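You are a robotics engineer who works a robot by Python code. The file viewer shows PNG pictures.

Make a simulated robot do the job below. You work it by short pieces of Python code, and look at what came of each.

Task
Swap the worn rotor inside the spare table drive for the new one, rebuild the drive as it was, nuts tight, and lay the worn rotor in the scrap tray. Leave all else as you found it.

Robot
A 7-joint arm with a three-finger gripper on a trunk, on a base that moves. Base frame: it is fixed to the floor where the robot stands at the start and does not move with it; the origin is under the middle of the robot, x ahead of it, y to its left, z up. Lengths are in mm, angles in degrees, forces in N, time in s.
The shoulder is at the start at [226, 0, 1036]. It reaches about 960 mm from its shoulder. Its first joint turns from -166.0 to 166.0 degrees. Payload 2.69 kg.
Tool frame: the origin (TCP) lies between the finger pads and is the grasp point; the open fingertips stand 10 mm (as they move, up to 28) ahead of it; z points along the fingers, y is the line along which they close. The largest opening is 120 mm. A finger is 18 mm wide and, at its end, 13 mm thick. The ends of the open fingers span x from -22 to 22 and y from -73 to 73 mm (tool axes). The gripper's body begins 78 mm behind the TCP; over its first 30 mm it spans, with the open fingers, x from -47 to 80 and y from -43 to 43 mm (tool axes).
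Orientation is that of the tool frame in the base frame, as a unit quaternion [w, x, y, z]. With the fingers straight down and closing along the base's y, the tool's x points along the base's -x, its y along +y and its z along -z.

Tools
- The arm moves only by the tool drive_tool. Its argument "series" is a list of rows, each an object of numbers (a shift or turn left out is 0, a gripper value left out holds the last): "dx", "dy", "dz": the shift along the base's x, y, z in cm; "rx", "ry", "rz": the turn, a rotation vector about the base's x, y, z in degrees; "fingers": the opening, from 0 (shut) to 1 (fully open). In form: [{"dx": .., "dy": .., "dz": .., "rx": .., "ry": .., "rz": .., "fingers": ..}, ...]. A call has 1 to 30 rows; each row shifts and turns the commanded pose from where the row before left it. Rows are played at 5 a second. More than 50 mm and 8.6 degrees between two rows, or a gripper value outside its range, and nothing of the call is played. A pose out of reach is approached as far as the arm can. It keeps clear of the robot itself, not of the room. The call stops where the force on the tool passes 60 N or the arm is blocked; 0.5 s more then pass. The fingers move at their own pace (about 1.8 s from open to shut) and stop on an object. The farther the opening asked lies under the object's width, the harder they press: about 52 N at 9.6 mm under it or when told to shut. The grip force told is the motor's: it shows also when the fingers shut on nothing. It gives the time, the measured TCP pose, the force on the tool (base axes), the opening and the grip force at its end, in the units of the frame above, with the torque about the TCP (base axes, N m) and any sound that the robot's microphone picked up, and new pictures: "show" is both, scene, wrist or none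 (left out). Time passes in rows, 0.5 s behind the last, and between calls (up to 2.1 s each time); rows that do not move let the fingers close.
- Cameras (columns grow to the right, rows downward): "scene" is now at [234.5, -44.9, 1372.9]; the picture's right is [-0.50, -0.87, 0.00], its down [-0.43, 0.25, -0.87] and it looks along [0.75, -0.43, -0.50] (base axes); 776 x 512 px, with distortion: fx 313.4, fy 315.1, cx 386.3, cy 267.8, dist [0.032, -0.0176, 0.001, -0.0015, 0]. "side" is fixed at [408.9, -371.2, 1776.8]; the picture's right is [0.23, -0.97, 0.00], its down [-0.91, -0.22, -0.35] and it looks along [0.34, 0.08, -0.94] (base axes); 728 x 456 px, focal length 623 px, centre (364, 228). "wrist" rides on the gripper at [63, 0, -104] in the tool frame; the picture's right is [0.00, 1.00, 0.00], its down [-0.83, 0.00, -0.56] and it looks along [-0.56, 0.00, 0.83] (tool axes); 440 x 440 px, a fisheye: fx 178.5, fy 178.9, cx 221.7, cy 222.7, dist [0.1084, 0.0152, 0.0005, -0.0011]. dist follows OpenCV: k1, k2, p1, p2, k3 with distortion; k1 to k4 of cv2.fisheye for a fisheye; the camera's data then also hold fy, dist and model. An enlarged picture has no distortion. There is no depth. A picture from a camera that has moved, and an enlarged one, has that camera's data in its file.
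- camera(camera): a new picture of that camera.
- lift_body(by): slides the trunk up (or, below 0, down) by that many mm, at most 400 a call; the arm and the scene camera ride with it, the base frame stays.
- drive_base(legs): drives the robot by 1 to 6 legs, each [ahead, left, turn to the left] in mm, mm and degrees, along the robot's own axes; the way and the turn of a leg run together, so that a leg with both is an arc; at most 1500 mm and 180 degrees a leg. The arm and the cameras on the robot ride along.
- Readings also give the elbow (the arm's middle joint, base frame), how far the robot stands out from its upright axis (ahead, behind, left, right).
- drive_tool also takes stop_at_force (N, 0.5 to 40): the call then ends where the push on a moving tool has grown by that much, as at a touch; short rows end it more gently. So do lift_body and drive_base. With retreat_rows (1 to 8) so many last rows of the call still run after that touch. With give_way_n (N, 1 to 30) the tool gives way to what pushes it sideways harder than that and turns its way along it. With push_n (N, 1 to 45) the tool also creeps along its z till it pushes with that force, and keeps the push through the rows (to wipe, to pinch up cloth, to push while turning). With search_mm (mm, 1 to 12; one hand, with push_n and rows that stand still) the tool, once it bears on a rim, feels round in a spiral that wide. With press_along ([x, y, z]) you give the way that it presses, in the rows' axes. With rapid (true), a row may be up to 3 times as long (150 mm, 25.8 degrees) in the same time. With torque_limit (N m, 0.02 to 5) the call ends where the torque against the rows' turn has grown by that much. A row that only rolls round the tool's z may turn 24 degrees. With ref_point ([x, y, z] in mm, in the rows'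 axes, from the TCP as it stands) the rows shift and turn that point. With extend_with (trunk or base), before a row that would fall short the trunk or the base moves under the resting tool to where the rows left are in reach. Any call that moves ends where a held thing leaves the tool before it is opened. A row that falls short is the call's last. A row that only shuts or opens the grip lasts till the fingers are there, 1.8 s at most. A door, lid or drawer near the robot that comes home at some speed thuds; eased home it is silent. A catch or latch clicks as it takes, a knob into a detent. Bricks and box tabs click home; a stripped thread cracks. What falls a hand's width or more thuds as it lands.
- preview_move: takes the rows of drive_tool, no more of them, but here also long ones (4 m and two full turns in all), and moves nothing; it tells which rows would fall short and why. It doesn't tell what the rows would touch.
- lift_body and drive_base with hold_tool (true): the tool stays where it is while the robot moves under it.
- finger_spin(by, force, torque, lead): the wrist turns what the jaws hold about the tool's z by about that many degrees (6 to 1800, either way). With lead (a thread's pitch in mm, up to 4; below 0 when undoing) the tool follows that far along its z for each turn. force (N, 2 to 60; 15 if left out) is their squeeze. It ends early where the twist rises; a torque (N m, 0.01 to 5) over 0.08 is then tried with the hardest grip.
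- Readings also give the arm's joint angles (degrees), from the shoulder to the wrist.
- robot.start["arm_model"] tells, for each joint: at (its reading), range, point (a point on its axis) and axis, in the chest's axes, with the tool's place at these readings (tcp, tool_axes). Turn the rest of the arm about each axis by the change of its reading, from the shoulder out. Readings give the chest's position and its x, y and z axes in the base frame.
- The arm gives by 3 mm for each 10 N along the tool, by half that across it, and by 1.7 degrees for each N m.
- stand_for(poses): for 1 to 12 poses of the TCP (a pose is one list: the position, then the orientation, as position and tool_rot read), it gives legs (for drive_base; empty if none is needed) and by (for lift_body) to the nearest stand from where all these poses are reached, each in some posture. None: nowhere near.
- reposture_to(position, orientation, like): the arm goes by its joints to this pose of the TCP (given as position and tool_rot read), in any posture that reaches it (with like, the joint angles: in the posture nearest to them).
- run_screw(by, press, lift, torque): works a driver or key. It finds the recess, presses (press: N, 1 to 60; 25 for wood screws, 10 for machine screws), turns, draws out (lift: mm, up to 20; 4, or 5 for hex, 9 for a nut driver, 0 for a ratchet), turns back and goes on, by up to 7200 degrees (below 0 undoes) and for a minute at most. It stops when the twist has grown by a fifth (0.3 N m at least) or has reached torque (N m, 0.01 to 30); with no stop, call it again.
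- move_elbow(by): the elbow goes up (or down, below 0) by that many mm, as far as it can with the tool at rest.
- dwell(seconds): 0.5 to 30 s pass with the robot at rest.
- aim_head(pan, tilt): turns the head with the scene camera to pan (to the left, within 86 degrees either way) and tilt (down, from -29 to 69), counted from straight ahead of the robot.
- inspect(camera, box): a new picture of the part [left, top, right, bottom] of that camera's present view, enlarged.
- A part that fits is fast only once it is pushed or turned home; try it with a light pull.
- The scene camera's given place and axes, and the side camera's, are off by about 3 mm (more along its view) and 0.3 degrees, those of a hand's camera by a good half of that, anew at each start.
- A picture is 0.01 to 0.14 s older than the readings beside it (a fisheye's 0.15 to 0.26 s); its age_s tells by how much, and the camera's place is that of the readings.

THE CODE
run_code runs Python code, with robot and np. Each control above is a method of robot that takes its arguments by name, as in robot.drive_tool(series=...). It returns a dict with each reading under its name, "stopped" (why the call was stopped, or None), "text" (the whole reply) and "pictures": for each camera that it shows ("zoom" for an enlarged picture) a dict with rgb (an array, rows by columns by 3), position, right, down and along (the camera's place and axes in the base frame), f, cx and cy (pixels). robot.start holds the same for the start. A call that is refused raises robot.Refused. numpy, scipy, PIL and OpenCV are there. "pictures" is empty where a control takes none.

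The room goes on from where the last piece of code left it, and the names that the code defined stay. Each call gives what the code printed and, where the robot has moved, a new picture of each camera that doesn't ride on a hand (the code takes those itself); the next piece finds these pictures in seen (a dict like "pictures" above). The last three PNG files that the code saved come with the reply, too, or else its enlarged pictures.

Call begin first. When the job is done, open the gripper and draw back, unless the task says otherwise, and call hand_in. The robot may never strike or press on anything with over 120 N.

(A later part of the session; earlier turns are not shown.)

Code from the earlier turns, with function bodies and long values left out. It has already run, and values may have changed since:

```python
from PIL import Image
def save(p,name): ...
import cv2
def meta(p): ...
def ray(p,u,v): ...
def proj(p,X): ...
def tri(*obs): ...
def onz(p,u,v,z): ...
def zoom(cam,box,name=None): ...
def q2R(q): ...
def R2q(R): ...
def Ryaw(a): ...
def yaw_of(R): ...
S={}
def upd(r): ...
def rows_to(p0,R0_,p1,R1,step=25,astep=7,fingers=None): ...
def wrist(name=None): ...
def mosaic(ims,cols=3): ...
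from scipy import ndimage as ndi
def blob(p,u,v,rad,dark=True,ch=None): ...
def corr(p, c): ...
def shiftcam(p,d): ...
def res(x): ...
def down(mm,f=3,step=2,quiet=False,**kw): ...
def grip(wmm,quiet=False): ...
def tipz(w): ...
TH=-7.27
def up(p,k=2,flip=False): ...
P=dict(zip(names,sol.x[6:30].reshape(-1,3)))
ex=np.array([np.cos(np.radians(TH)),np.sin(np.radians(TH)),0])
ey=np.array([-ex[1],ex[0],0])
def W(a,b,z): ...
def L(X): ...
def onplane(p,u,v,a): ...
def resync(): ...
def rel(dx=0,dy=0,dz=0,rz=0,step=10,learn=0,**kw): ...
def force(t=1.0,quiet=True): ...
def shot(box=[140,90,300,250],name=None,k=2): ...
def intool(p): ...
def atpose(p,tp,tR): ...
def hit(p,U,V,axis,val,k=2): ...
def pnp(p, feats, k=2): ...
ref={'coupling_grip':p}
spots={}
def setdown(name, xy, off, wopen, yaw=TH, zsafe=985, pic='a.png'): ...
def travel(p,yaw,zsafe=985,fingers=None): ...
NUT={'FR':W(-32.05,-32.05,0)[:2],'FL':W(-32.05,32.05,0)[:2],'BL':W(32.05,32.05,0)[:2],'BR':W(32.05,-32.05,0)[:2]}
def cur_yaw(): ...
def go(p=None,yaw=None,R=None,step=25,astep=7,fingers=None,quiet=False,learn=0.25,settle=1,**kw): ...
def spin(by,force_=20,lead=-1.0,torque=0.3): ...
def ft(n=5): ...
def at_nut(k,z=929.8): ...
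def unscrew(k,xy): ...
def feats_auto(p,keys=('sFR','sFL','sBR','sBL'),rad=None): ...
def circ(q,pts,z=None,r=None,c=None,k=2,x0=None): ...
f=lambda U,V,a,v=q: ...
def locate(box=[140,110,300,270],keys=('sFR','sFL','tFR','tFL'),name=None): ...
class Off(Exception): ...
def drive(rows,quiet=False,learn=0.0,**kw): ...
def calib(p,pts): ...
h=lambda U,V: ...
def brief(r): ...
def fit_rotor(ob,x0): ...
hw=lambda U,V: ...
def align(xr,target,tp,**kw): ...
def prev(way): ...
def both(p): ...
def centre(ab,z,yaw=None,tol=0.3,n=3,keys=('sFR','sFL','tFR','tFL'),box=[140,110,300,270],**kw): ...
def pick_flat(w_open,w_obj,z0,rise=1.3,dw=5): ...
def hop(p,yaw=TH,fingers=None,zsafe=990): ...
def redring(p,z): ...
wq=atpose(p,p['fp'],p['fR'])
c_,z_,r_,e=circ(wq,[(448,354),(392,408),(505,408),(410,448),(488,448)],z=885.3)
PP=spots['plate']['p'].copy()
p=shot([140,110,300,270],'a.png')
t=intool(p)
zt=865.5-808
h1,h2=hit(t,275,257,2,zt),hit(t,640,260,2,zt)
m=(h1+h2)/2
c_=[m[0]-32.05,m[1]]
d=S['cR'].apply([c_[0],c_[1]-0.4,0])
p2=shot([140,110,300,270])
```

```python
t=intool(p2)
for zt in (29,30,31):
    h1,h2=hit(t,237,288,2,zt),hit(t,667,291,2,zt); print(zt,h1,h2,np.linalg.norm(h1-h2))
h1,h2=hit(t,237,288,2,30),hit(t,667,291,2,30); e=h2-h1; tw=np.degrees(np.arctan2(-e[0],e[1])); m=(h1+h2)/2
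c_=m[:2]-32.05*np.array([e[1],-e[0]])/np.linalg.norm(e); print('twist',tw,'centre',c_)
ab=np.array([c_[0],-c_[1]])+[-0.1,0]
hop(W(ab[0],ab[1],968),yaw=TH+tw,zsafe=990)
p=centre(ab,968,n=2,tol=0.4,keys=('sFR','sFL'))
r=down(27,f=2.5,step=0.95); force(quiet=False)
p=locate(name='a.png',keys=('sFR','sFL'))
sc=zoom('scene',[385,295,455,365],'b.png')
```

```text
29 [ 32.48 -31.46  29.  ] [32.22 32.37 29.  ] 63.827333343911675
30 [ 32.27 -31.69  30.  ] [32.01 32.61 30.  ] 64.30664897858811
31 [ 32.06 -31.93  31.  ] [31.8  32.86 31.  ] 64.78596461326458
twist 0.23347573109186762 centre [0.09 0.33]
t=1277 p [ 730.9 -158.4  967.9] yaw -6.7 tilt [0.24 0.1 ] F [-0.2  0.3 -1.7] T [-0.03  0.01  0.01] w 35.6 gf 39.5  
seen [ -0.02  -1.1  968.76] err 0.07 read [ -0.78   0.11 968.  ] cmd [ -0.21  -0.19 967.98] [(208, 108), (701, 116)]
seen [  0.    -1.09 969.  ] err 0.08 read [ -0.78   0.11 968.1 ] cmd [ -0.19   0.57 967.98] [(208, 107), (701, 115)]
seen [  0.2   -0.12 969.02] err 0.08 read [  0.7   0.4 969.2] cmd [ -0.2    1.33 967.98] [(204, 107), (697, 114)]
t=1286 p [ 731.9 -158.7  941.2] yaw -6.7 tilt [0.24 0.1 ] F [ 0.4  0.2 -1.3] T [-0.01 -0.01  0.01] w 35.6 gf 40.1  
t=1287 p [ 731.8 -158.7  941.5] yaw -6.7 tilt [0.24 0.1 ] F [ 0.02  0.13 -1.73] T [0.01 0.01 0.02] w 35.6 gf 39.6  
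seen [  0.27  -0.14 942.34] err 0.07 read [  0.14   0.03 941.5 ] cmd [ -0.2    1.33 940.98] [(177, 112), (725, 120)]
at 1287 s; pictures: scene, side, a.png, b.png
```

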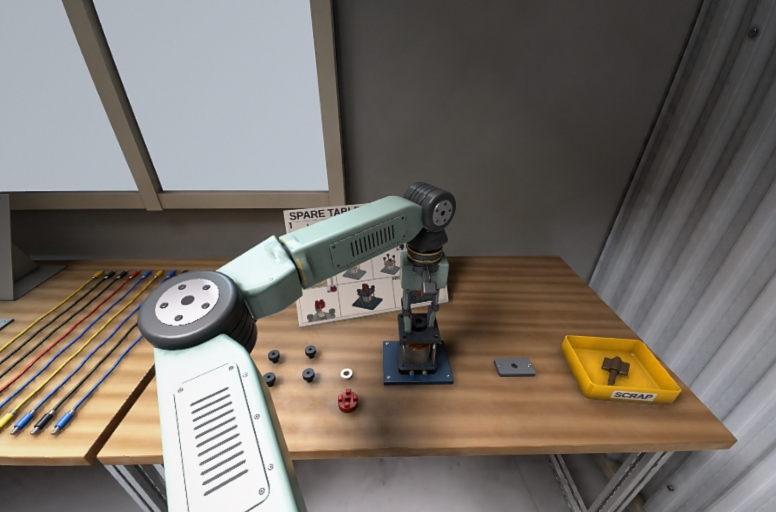

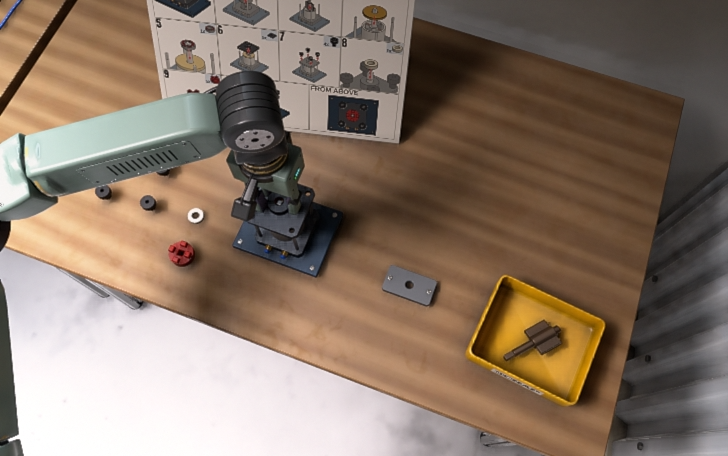

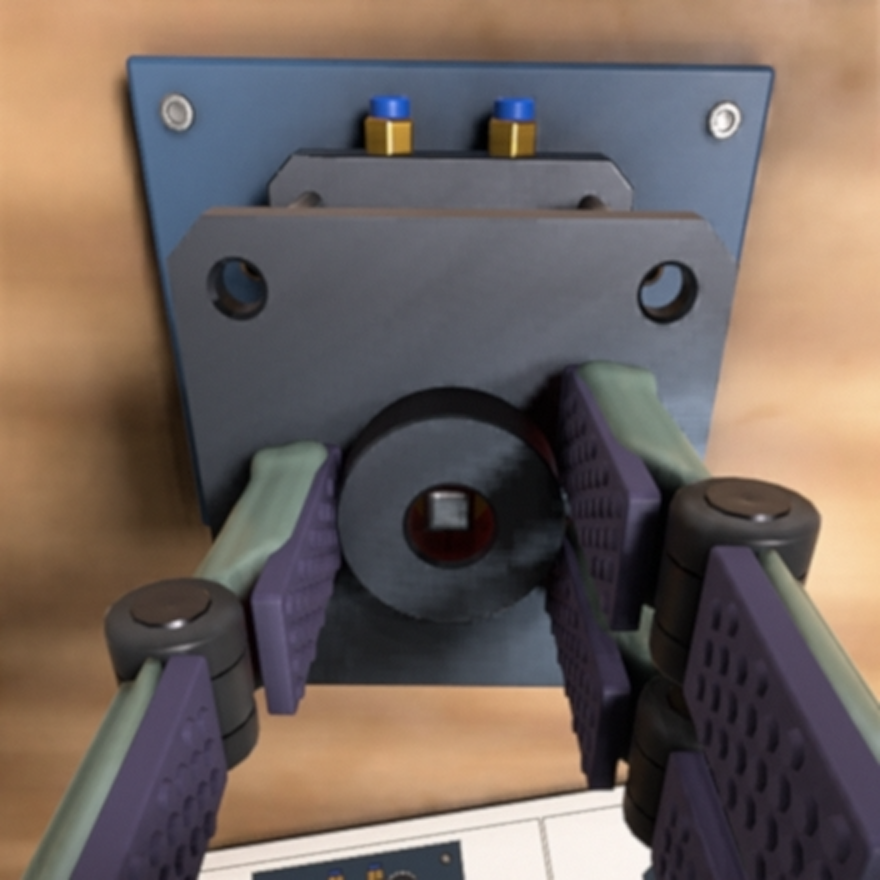

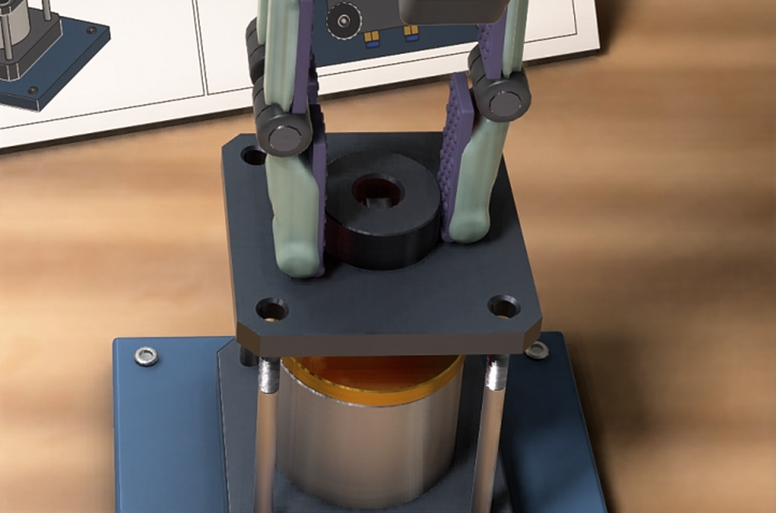

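```python
rel(rz=-0.4,quiet=True)
r=down(14,f=2.5,step=0.8); force(quiet=False)
p1=locate(keys=('sFR','sFL'))
if not r['stopped']:
    r=down(17,f=3.5,step=0.6); force(quiet=False)
p=locate(keys=('sFR','sFL'))
Image.fromarray(mosaic([up(p1),up(p)],2)).save('a.png')
sc=zoom('scene',[385,305,455,375],'b.png')
```

```text
t=1292 p [ 731.9 -159.3  928.2] yaw -7.1 tilt [0.24 0.21] F [-0.3 -0.8 -1.1] T [-0.03  0.04  0.  ] w 35.6 gf 40.2  
t=1293 p [ 731.9 -159.4  928.2] yaw -7.1 tilt [0.24 0.21] F [ 0.06 -0.16 -1.6 ] T [-0.03  0.03  0.  ] w 35.6 gf 40.2  
seen [ -0.41  -0.25 927.89] err 0.08 read [  0.33  -0.65 928.2 ] cmd [ -0.2    1.33 926.97] [(157, 122), (740, 125)]
t=1298 p [ 731.9 -157.8  915.3] yaw -7.1 tilt [0.13 0.22] F [ 0.7 -0.1  0. ] T [-0.06  0.01  0.01] w 35.6 gf 40.0 STOP:stopped in row 24: the force on the tool changed by as much as was ask 
t=1300 p [ 731.9 -157.8  915.3] yaw -7.1 tilt [0.13 0.22] F [0.09 0.16 0.06] T [-0.05  0.02  0.02] w 35.6 gf 40.2  
seen [  0.54  -0.45 915.24] err 0.09 read [  0.13   0.93 915.3 ] cmd [  0.13   0.93 915.3 ] [(141, 121), (759, 125)]
at 1300 s; pictures: scene, side, a.png, b.png
```

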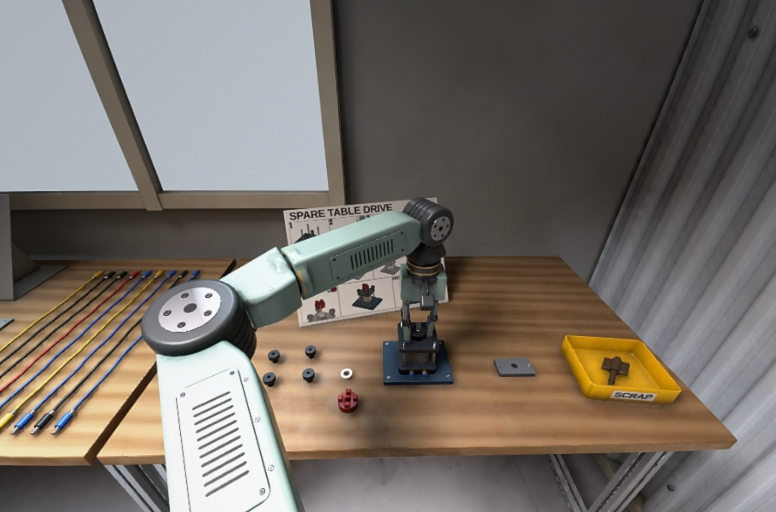

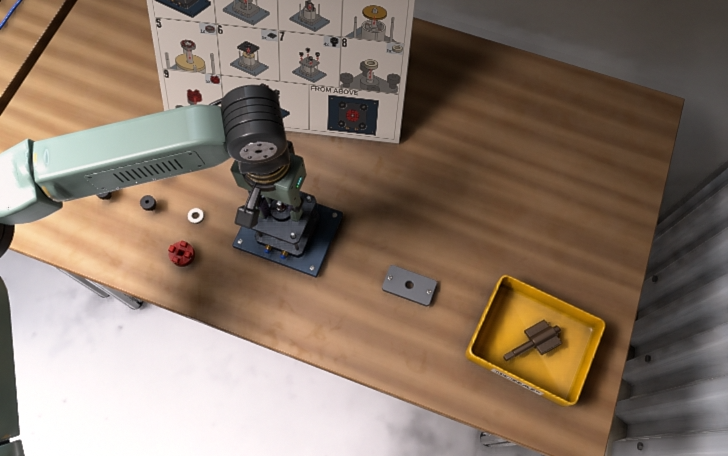

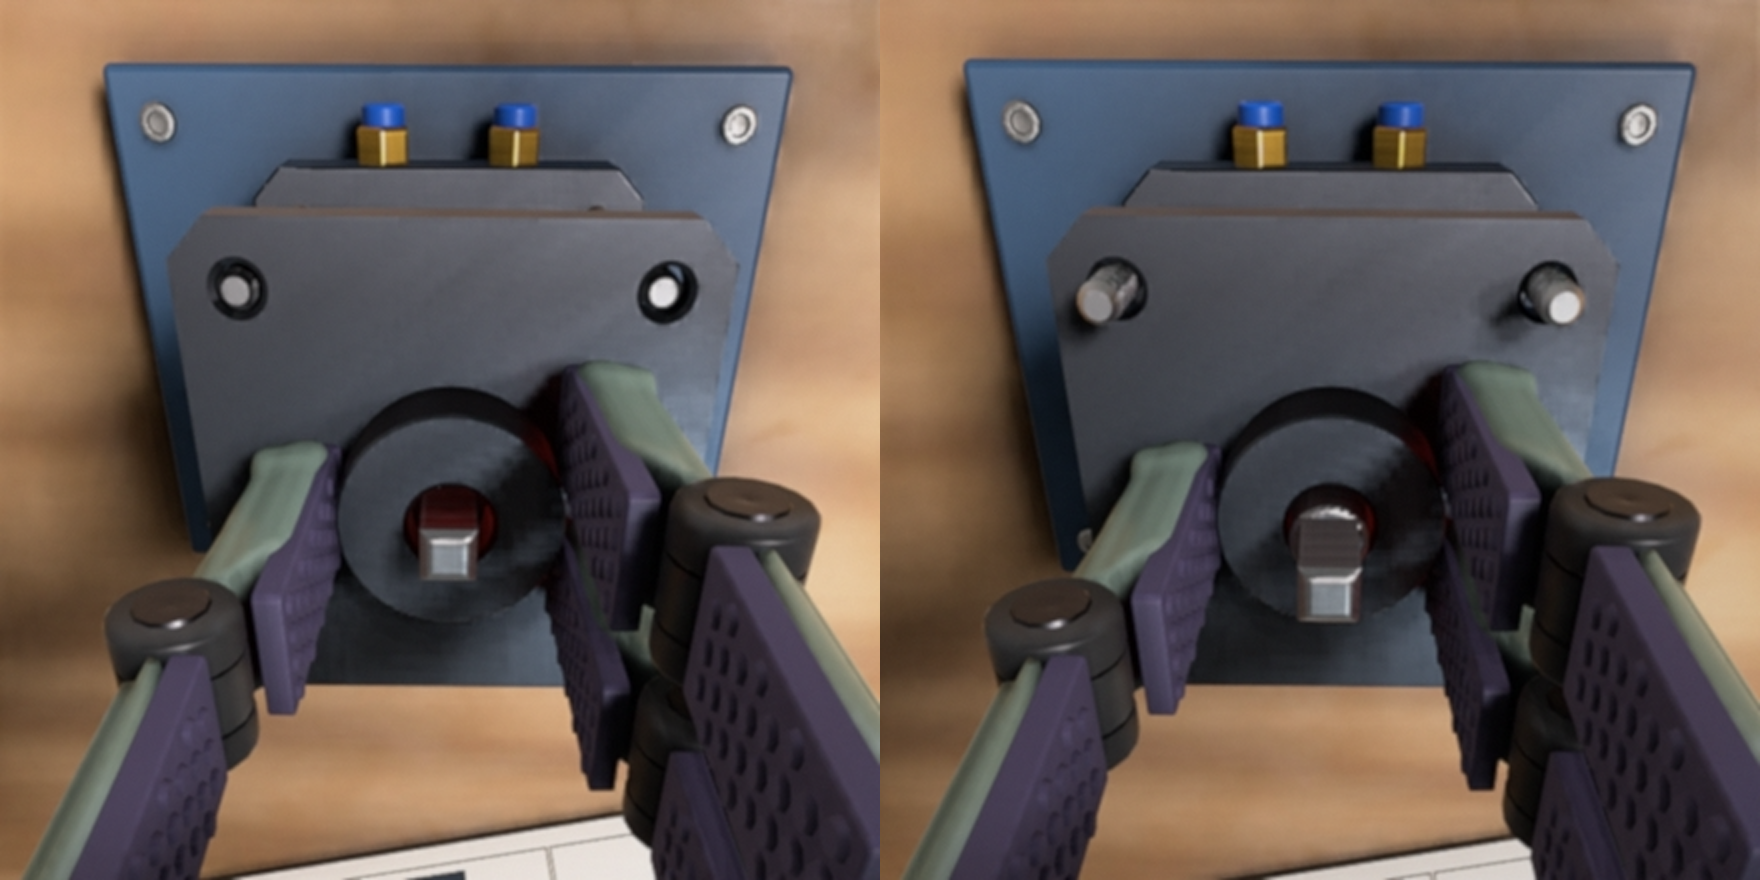

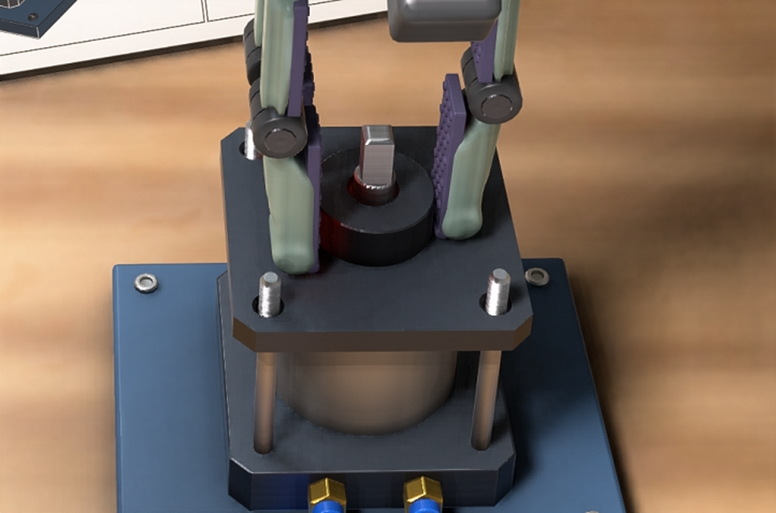

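```python
grip(37,True); grip(45)
r=rel(dz=50,step=4,stop_at_force=3)
p=locate(box=[150,110,290,250]); Image.fromarray(mosaic([up(p),up(ref['plate_free'])],2)).save('b.png')
NP=spots['nFR']['p'].copy()
hop([NP[0],NP[1],862],fingers=36/120)
p=shot([165,150,275,260],'a.png')
```

```text
t=1303 p [ 731.9 -157.8  915.2] yaw -7.1 tilt [0.13 0.22] F [0.09 0.11 0.  ] T [-0.03 -0.02 -0.03] w 45.1 gf 0.1  
t=1306 p [ 732.6 -158.1  965.8] yaw -7.1 tilt [0.13 0.22] F [ 0.4 -0.6 -1. ] T [ 0.01  0.   -0.01] w 45.1 gf 0.0  
seen [  0.18  -0.27 964.28] err 0.26 read [  0.95   0.84 965.7 ] cmd [  0.13   0.93 965.3 ] [(162, 116), (741, 119), (251, 269), (651, 270)]
t=1314 p [718.9  78.6 861.9] yaw -7.2 tilt [-0.03 -0.46] F [ 0.3  0.8 -1.2] T [-0.01 -0.05  0.01] w 36.0 gf 0.2
at 1314 s; pictures: scene, side, b.png, a.png
```

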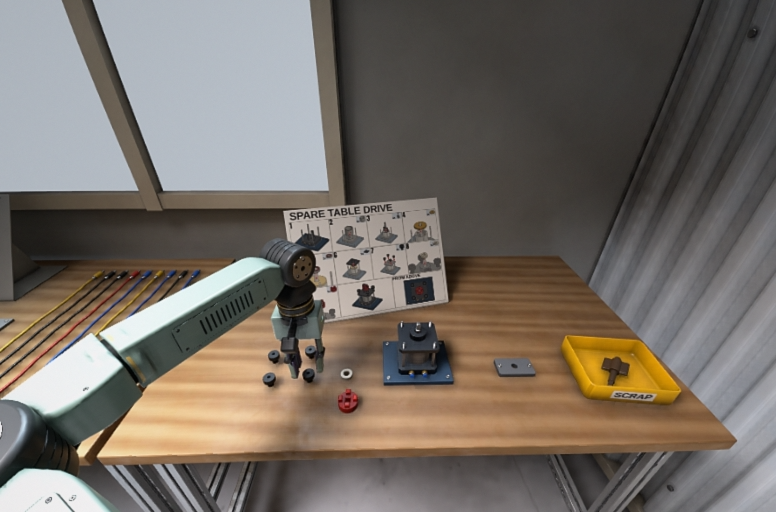

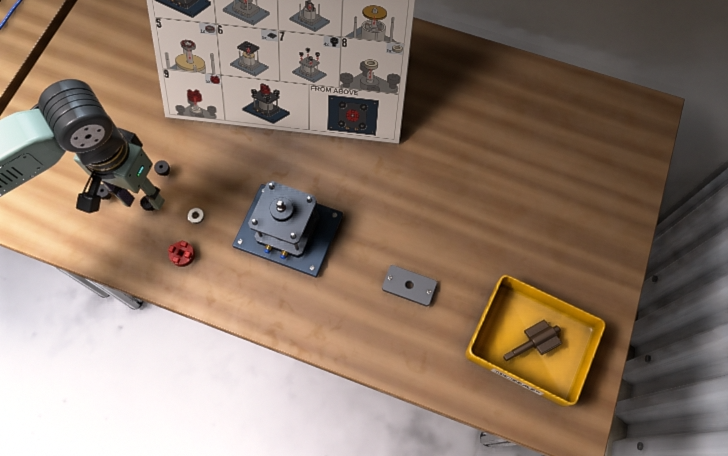

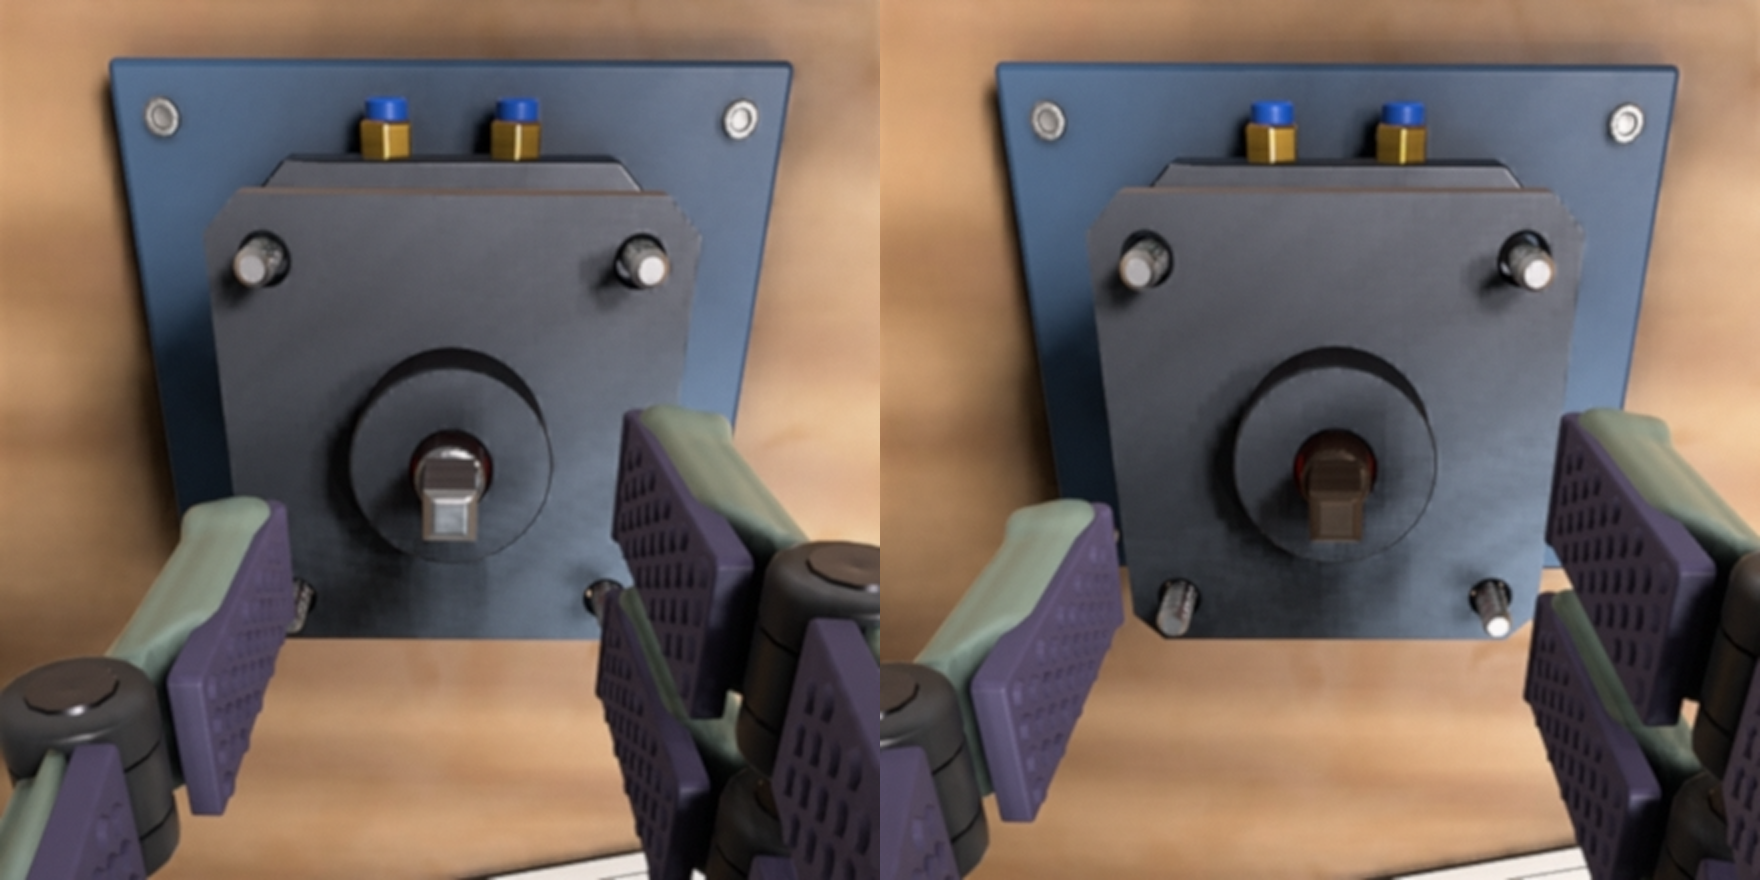

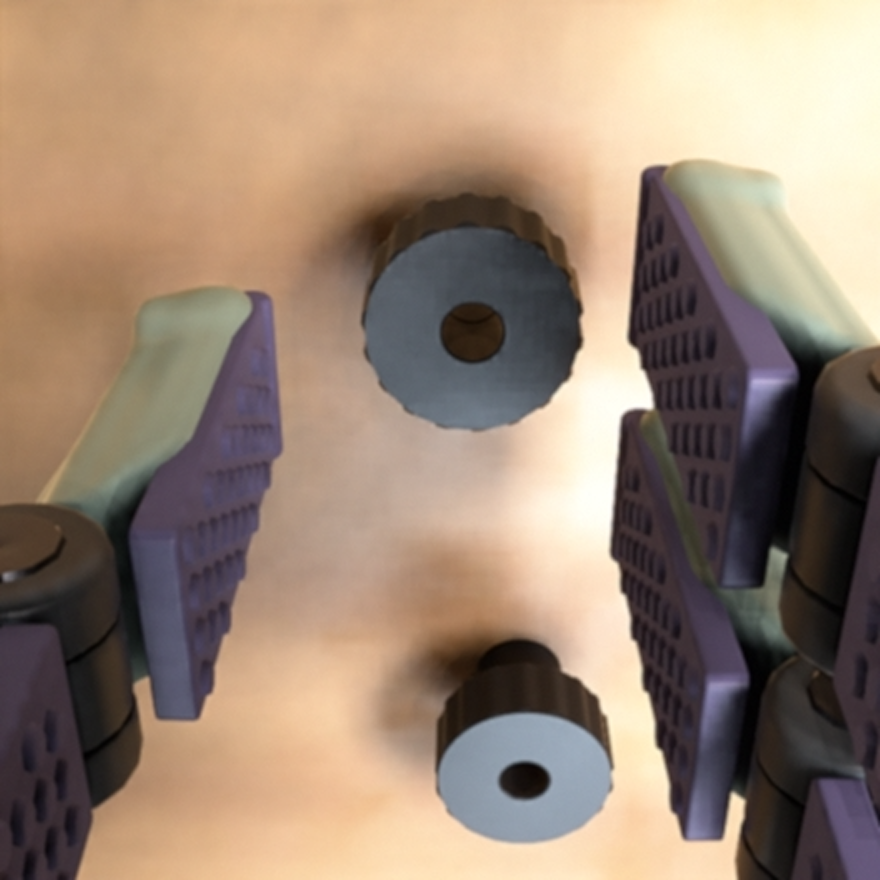

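```python
def nut_in_tool(p,zt,guess=(0,0)):
    t=intool(p); g=cv2.GaussianBlur(p['rgb'][...,2].astype(np.float32),(0,0),0.6)
    a=np.linspace(0,2*np.pi,48,endpoint=False); best=(-1e9,0,0)
    def score(x,y):
        out=[]
        for r_ in (3.0,3.9):
            uv=proj(t,np.stack([x+r_*np.cos(a),y+r_*np.sin(a),0*a+zt],1)); out.append(ndi.map_coordinates(g,[uv[:,1],uv[:,0]],order=1))
        return np.mean(np.log(out[1]+3)-np.log(out[0]+3))
    c=np.array(guess,float)
    for span,st in ((5,0.5),(0.6,0.1)):
        gr=[(score(c[0]+dx,c[1]+dy),c[0]+dx,c[1]+dy) for dx in np.arange(-span,span+1e-6,st) for dy in np.arange(-span,span+1e-6,st)]
        b=max(gr); top=[g_ for g_ in gr if g_[0]>b[0]*0.985]; c=np.mean([g_[1:] for g_ in top],0)
    return c,b[0]
def grab_nut():
    for z in (862,846):
        p=shot([165,150,275,260]); c,s=nut_in_tool(p,(S['p'][2]+S['cp'][2])/2-825.7); print('nut at',c,'score %.2f'%s)
        assert s>0.3
        d=S['cR'].apply([c[0]-0.1,c[1]-0.3,0])
        if z==862:
            go(S['cp']+[d[0],d[1],0],yaw=TH,quiet=True,learn=0)
            r=go([S['cp'][0],S['cp'][1],845.8],step=2,stop_at_force=2.5,learn=0,quiet=True)
            assert not r['stopped']
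        elif np.linalg.norm(d)>0.5: rel(d[0],d[1],0,quiet=True)
    grip(28,True);grip(23,True);r=grip(18)
    zg=S['p'][2]
    r=rel(dz=20,step=3,quiet=True)
    p=shot([165,150,275,260]); c,s=nut_in_tool(p,20.2); print('in hand',c,'score %.2f'%s,'w',r['grip_width'])
    assert 22<r['grip_width']<26
    return p,c
p2,cn=grab_nut()
Image.fromarray(mosaic([up(p2),up(spots['nFR']['held'])],2)).save('a.png')
```

```text
nut at [0.55 2.25] score 1.32
nut at [ 0.95 -0.65] score 1.54
t=1322 p [718.4  79.6 847.1] yaw -7.2 tilt [0.01 0.11] F [0.18 0.11 0.18] T [ 0.    0.01 -0.02] w 24.2 gf 27.2  
in hand [-0.22  0.23] score 1.54 w 24.2
at 1324 s; pictures: scene, side, a.png
```

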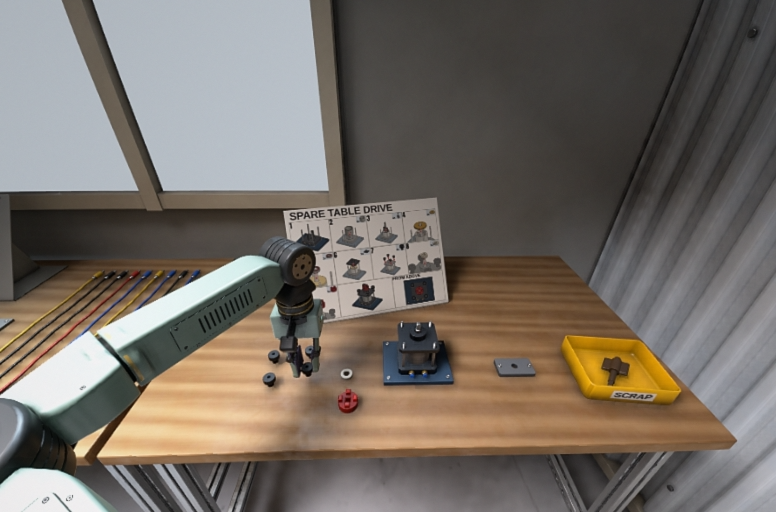

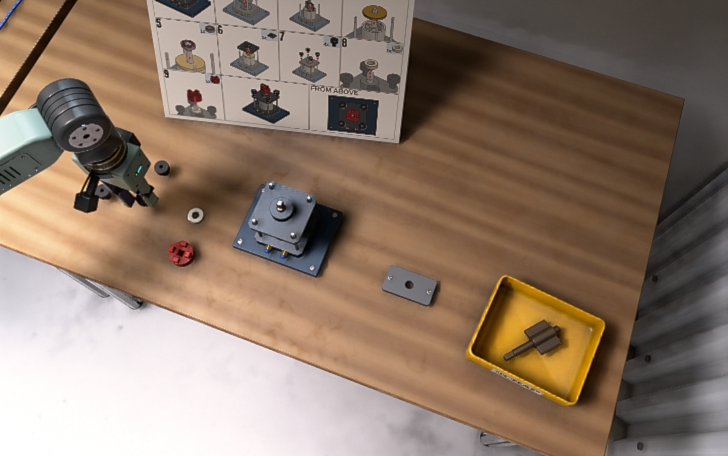

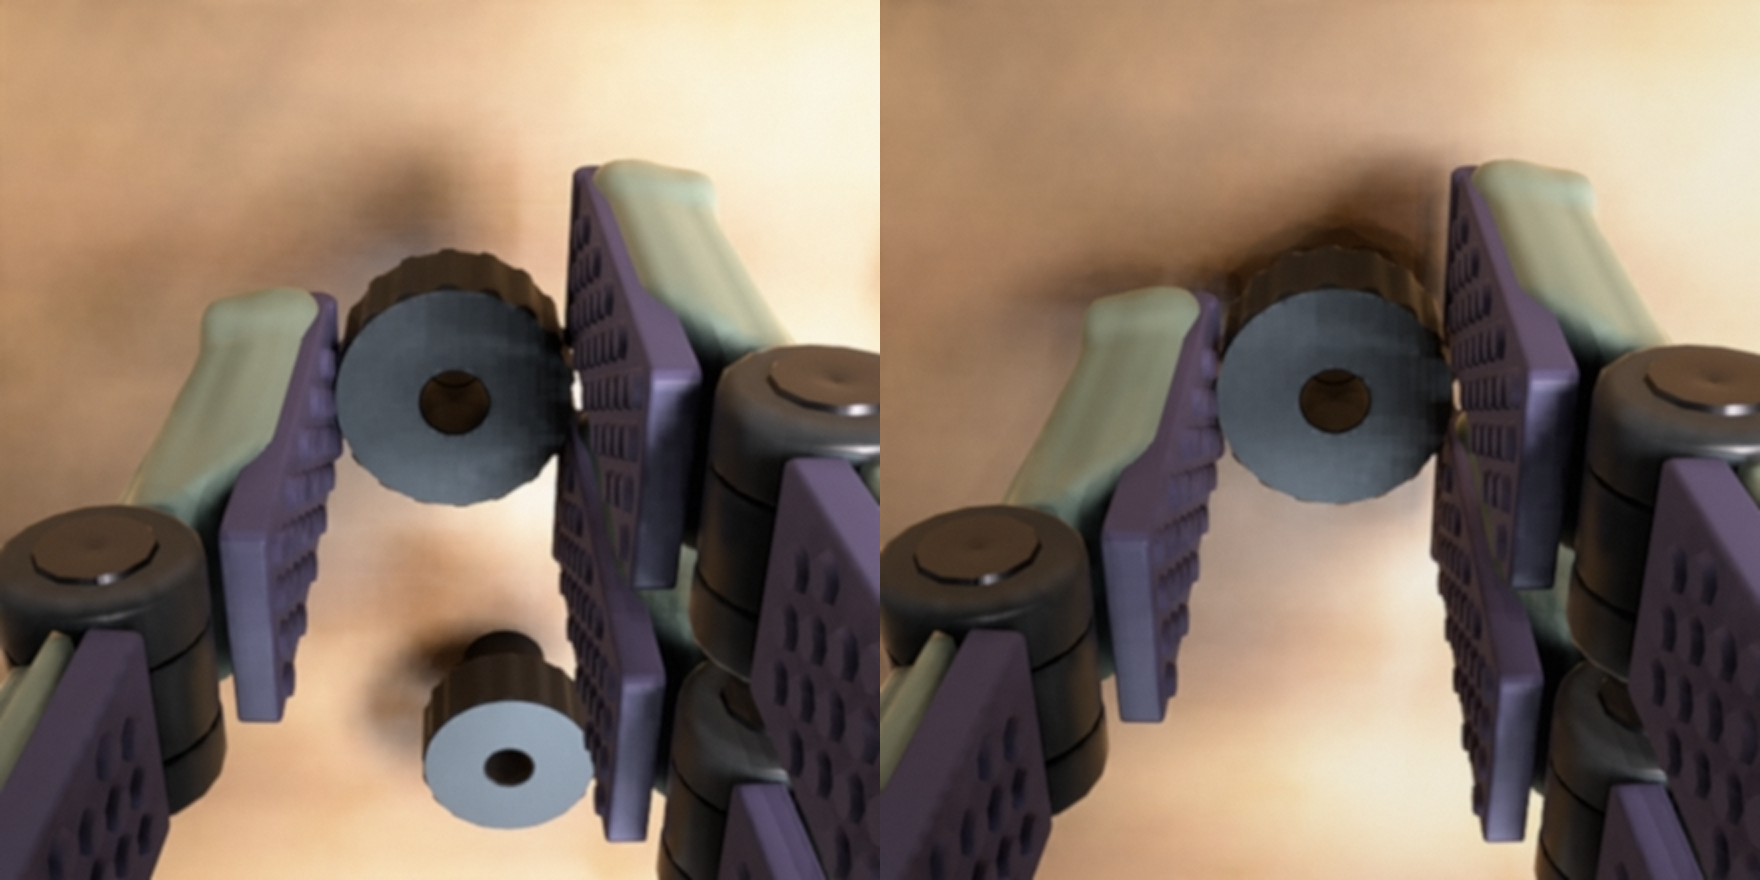

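```python
Wraw=meta(wrist())
def autobox(keys,margin=14):
    q=atpose(Wraw,S['p'],S['R']); uv=proj(q,[P[k] for k in keys]+[S['p']+[0,0,-25]])
    lo,hi=uv.min(0)-margin,uv.max(0)+margin; s=max(hi-lo); c=(lo+hi)/2
    return [c[0]-s/2,c[1]-s/2,c[0]+s/2,c[1]+s/2]
def nut_to_stud(k,cn,keys):
    ab=L([*NUT[k],0])[:2]+[cn[0],-cn[1]]
    hop(W(ab[0],ab[1],951))
    box=autobox(keys,20)
    p=centre(ab,951,n=3,tol=0.35,keys=keys,box=box)
    r=down(21,f=2.5,step=0.7); F=force(quiet=False)
    p1=locate(keys=keys,box=box)
    Image.fromarray(mosaic([up(p),up(p1)],2)).save('a.png')
    zoom('scene',[390,300,460,370],'b.png')
    return p1
p1=nut_to_stud('FR',cn,('sFR','sFL','tFL'))
```

```text
t=1332 p [ 696.9 -187.2  951. ] yaw -7.3 tilt [0.01 0.11] F [-0.2  0.5 -0.4] T [0.03 0.02 0.01] w 24.2 gf 27.0  
seen [-31.94 -32.69 950.83] err 0.14 read [-30.98 -32.57 951.3 ] cmd [-31.92 -32.38 951.  ] [(137, 349), (704, 351), (666, 558)]
seen [-32.86 -32.58 950.8 ] err 0.10 read [-33.07 -32.03 950.4 ] cmd [-32.24 -31.97 951.  ] [(137, 353), (702, 356), (664, 564)]
seen [-31.93 -31.54 950.79] err 0.17 read [-31.04 -31.37 950.6 ] cmd [-31.65 -31.67 951.  ] [(133, 348), (699, 351), (659, 559)]
seen [-31.99 -32.57 950.84] err 0.18 read [-32.34 -31.43 952.2 ] cmd [-31.99 -32.41 951.  ] [(137, 348), (704, 351), (665, 559)]
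t=1341 p [ 697.4 -187.2  934.8] yaw -7.2 tilt [-0.1   0.24] F [-0.2  0.2 -1.1] T [0.02 0.05 0.01] w 24.2 gf 27.0 STOP:stopped in row 27: the force on the tool changed by as much as was ask 
t=1342 p [ 696.3 -186.3  935.2] yaw -7.2 tilt [0.01 0.11] F [-0.36 -0.28 -1.63] T [ 0.01  0.   -0.05] w 24.2 gf 26.7  
seen [-32.09 -32.43 936.26] err 0.16 read [-31.68 -31.85 935.  ] cmd [-30.37 -32.6  934.8 ] [(129, 362), (727, 364), (695, 594)]
at 1343 s; pictures: scene, side, a.png, b.png
```

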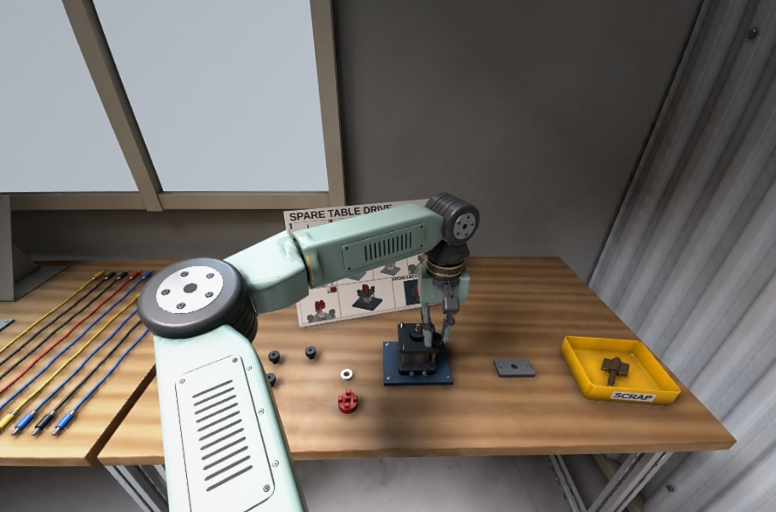

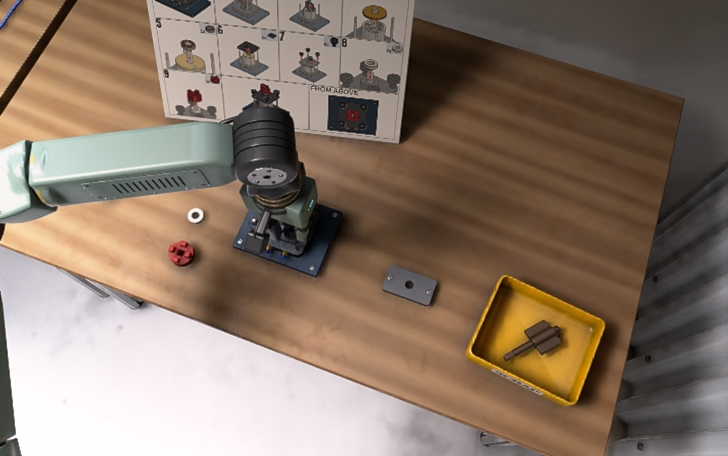

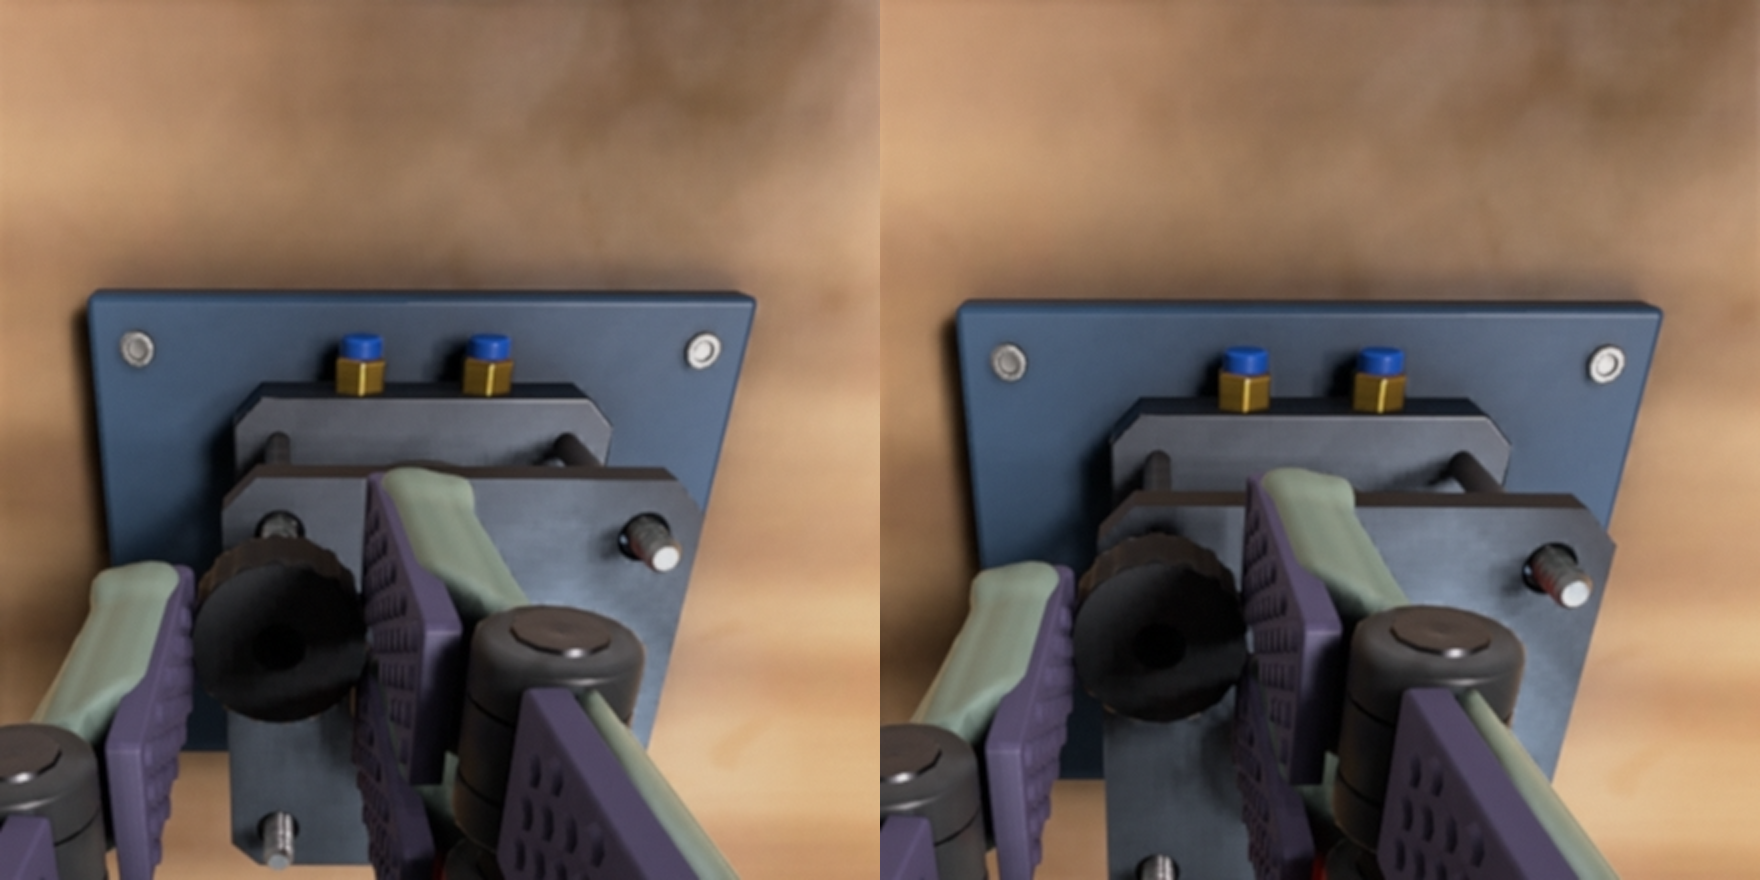

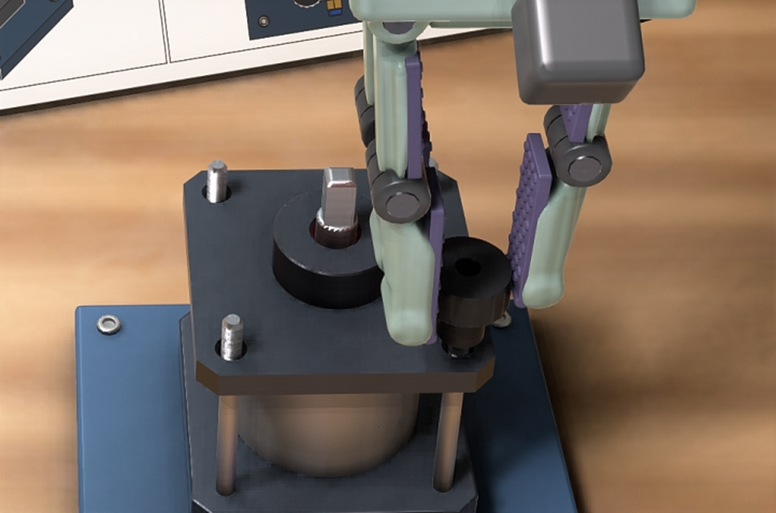

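```python
S['cp']=np.array([*NUT['FR'],935.6]); 
rel(dz=-0.5,quiet=True); force(quiet=False)
r=spin(720,force_=20,lead=1.0,torque=0.15)
p=shot([165,150,275,260],'a.png'); print(nut_in_tool(p,20.2))
zoom('scene',[390,300,460,370],'b.png')
```

```text
t=1345 p [ 696.6 -186.7  934.7] yaw -7.2 tilt [0.01 0.11] F [ 0.17 -0.03  1.38] T [-0.02 -0.02  0.01] w 24.2 gf 27.4  
t=1385 p [ 696.1 -188.   940.9] yaw 137.7 tilt [-0.83  0.08] F [ 0.07 -0.3  -0.01] T [-0.03  0.02  0.02] w 0.1 gf 42.1 STOP:the grip shut on nothing {'fingers rolled': 125.0, 'strokes': 3}
    j7 -24.7 the grip shut on nothing
(array([4.05, 4.72]), np.float32(0.34149656))
at 1386 s; pictures: scene, side, a.png, b.png
```

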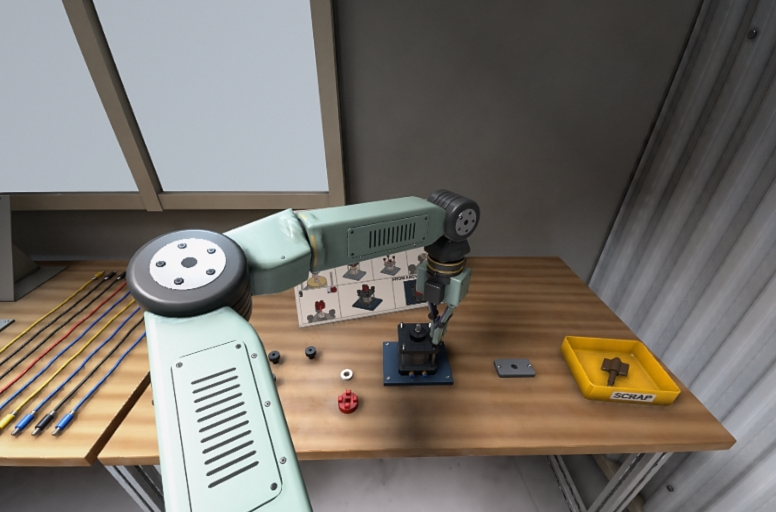

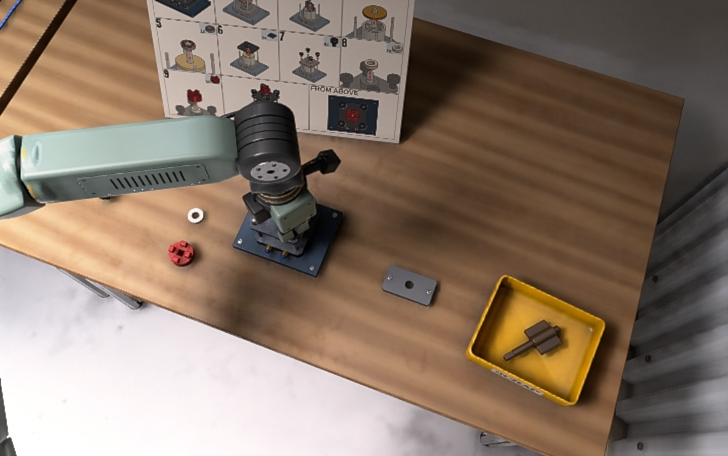

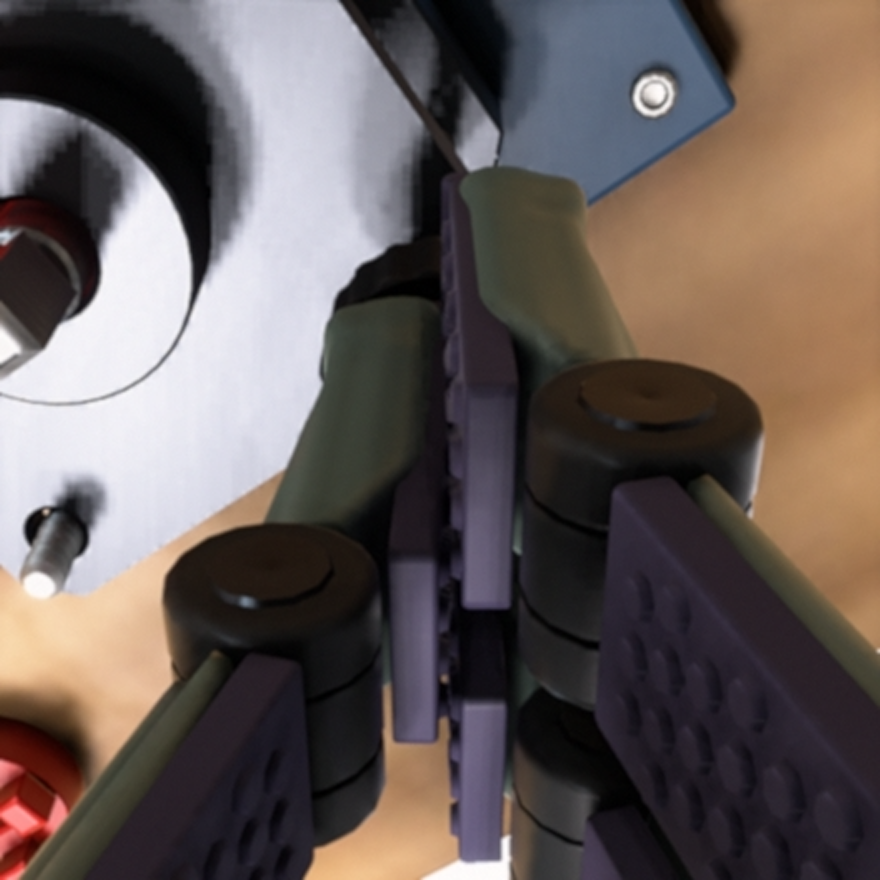

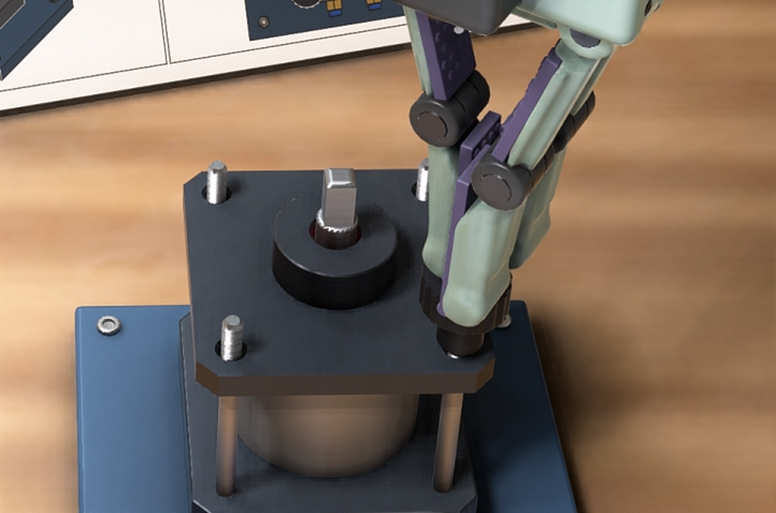

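```python
print(r['text'])
rel(dz=2,quiet=True)
grip(36)
go([*NUT['FR'],945],yaw=TH,astep=8)
box=autobox(('sFR','sFL','tFL'),20)
p=locate(keys=('sFR','sFL','tFL'),box=box)
pz=shot([165,150,275,260],'a.png')
def nut_height(p,pz,k):
    q=atpose(pz,p['fp'],p['fR']); g=cv2.GaussianBlur(pz['rgb'].astype(np.float32).mean(2),(0,0),0.6)
    a=np.linspace(0,2*np.pi,48,endpoint=False); res_=[]
    for z in np.arange(906,919,0.1):
        for db in (-0.4,-0.2,0,0.2,0.4):
            c=np.array([*NUT[k],z])+db*q['right']; out=[]
            for r_ in (3.0,3.9):
                uv=proj(q,c+np.stack([r_*np.cos(a),r_*np.sin(a),0*a],1)); out.append(ndi.map_coordinates(g,[uv[:,1],uv[:,0]],order=1))
            res_.append((np.mean(np.log(out[1]+3)-np.log(out[0]+3)),z))
    b=max(res_); return np.mean([z for s,z in res_ if s>0.97*b[0]]),b[0]
print(nut_height(p,pz,'FR'))
zoom('scene',[400,315,460,375],'b.png')
```

```text
time: 1385.3
position: [696.1, -188.0, 940.9]
tool_rot: [0.002, 0.932, -0.361, -0.007]
contact_force: [-0.1, 0.6, -0.2]
mean force: [0.07, -0.3, -0.01]
wrist_torque: [-0.03, 0.02, 0.02]
grip_width: 0.1
grasp_force: 42.1
joint angles: [-29.9, 113.8, 90.3, 97.6, 65.8, 87.0, -24.7]
elbow: [531.4, 130.1, 1185.4]
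trunk travel left (down, up): [-616.0, -2.0]
robot x, y, heading: [-1.3, -1.1, 0.0]
stands out: [772.0, 306.0, 306.0, 306.0]
chest position: [126.5, -1.4, 1038.4]
chest axes: [[1.0, -0.0037, 0.0], [0.0037, 1.0, 0.0], [0.0, 0.0, 1.0]]
head pan, tilt: [-8.0, 32.1]
stops so far: 1, the hardest at 62 N
fingers rolled: 125.0
strokes: 3
stopped: the grip shut on nothing
t=1388 p [ 697.  -188.4  943.1] yaw 137.7 tilt [-0.83  0.08] F [-0.14 -0.16  0.24] T [ 0.   -0.02 -0.02] w 36.2 gf 0.0  
t=1392 p [ 695.3 -188.5  945.4] yaw -7.5 tilt [-0.22  0.13] F [0.2 0.7 0.5] T [0.   0.   0.01] w 36.2 gf 0.0  
seen [-31.36 -34.29 944.76] err 0.17 read [-32.17 -34.34 945.6 ] cmd [-32.11 -32.58 945.1 ] [(135, 350), (706, 352), (675, 563)]
(np.float64(913.8000000000018), np.float32(1.2014896))
at 1393 s; pictures: scene, side, a.png, b.png
```

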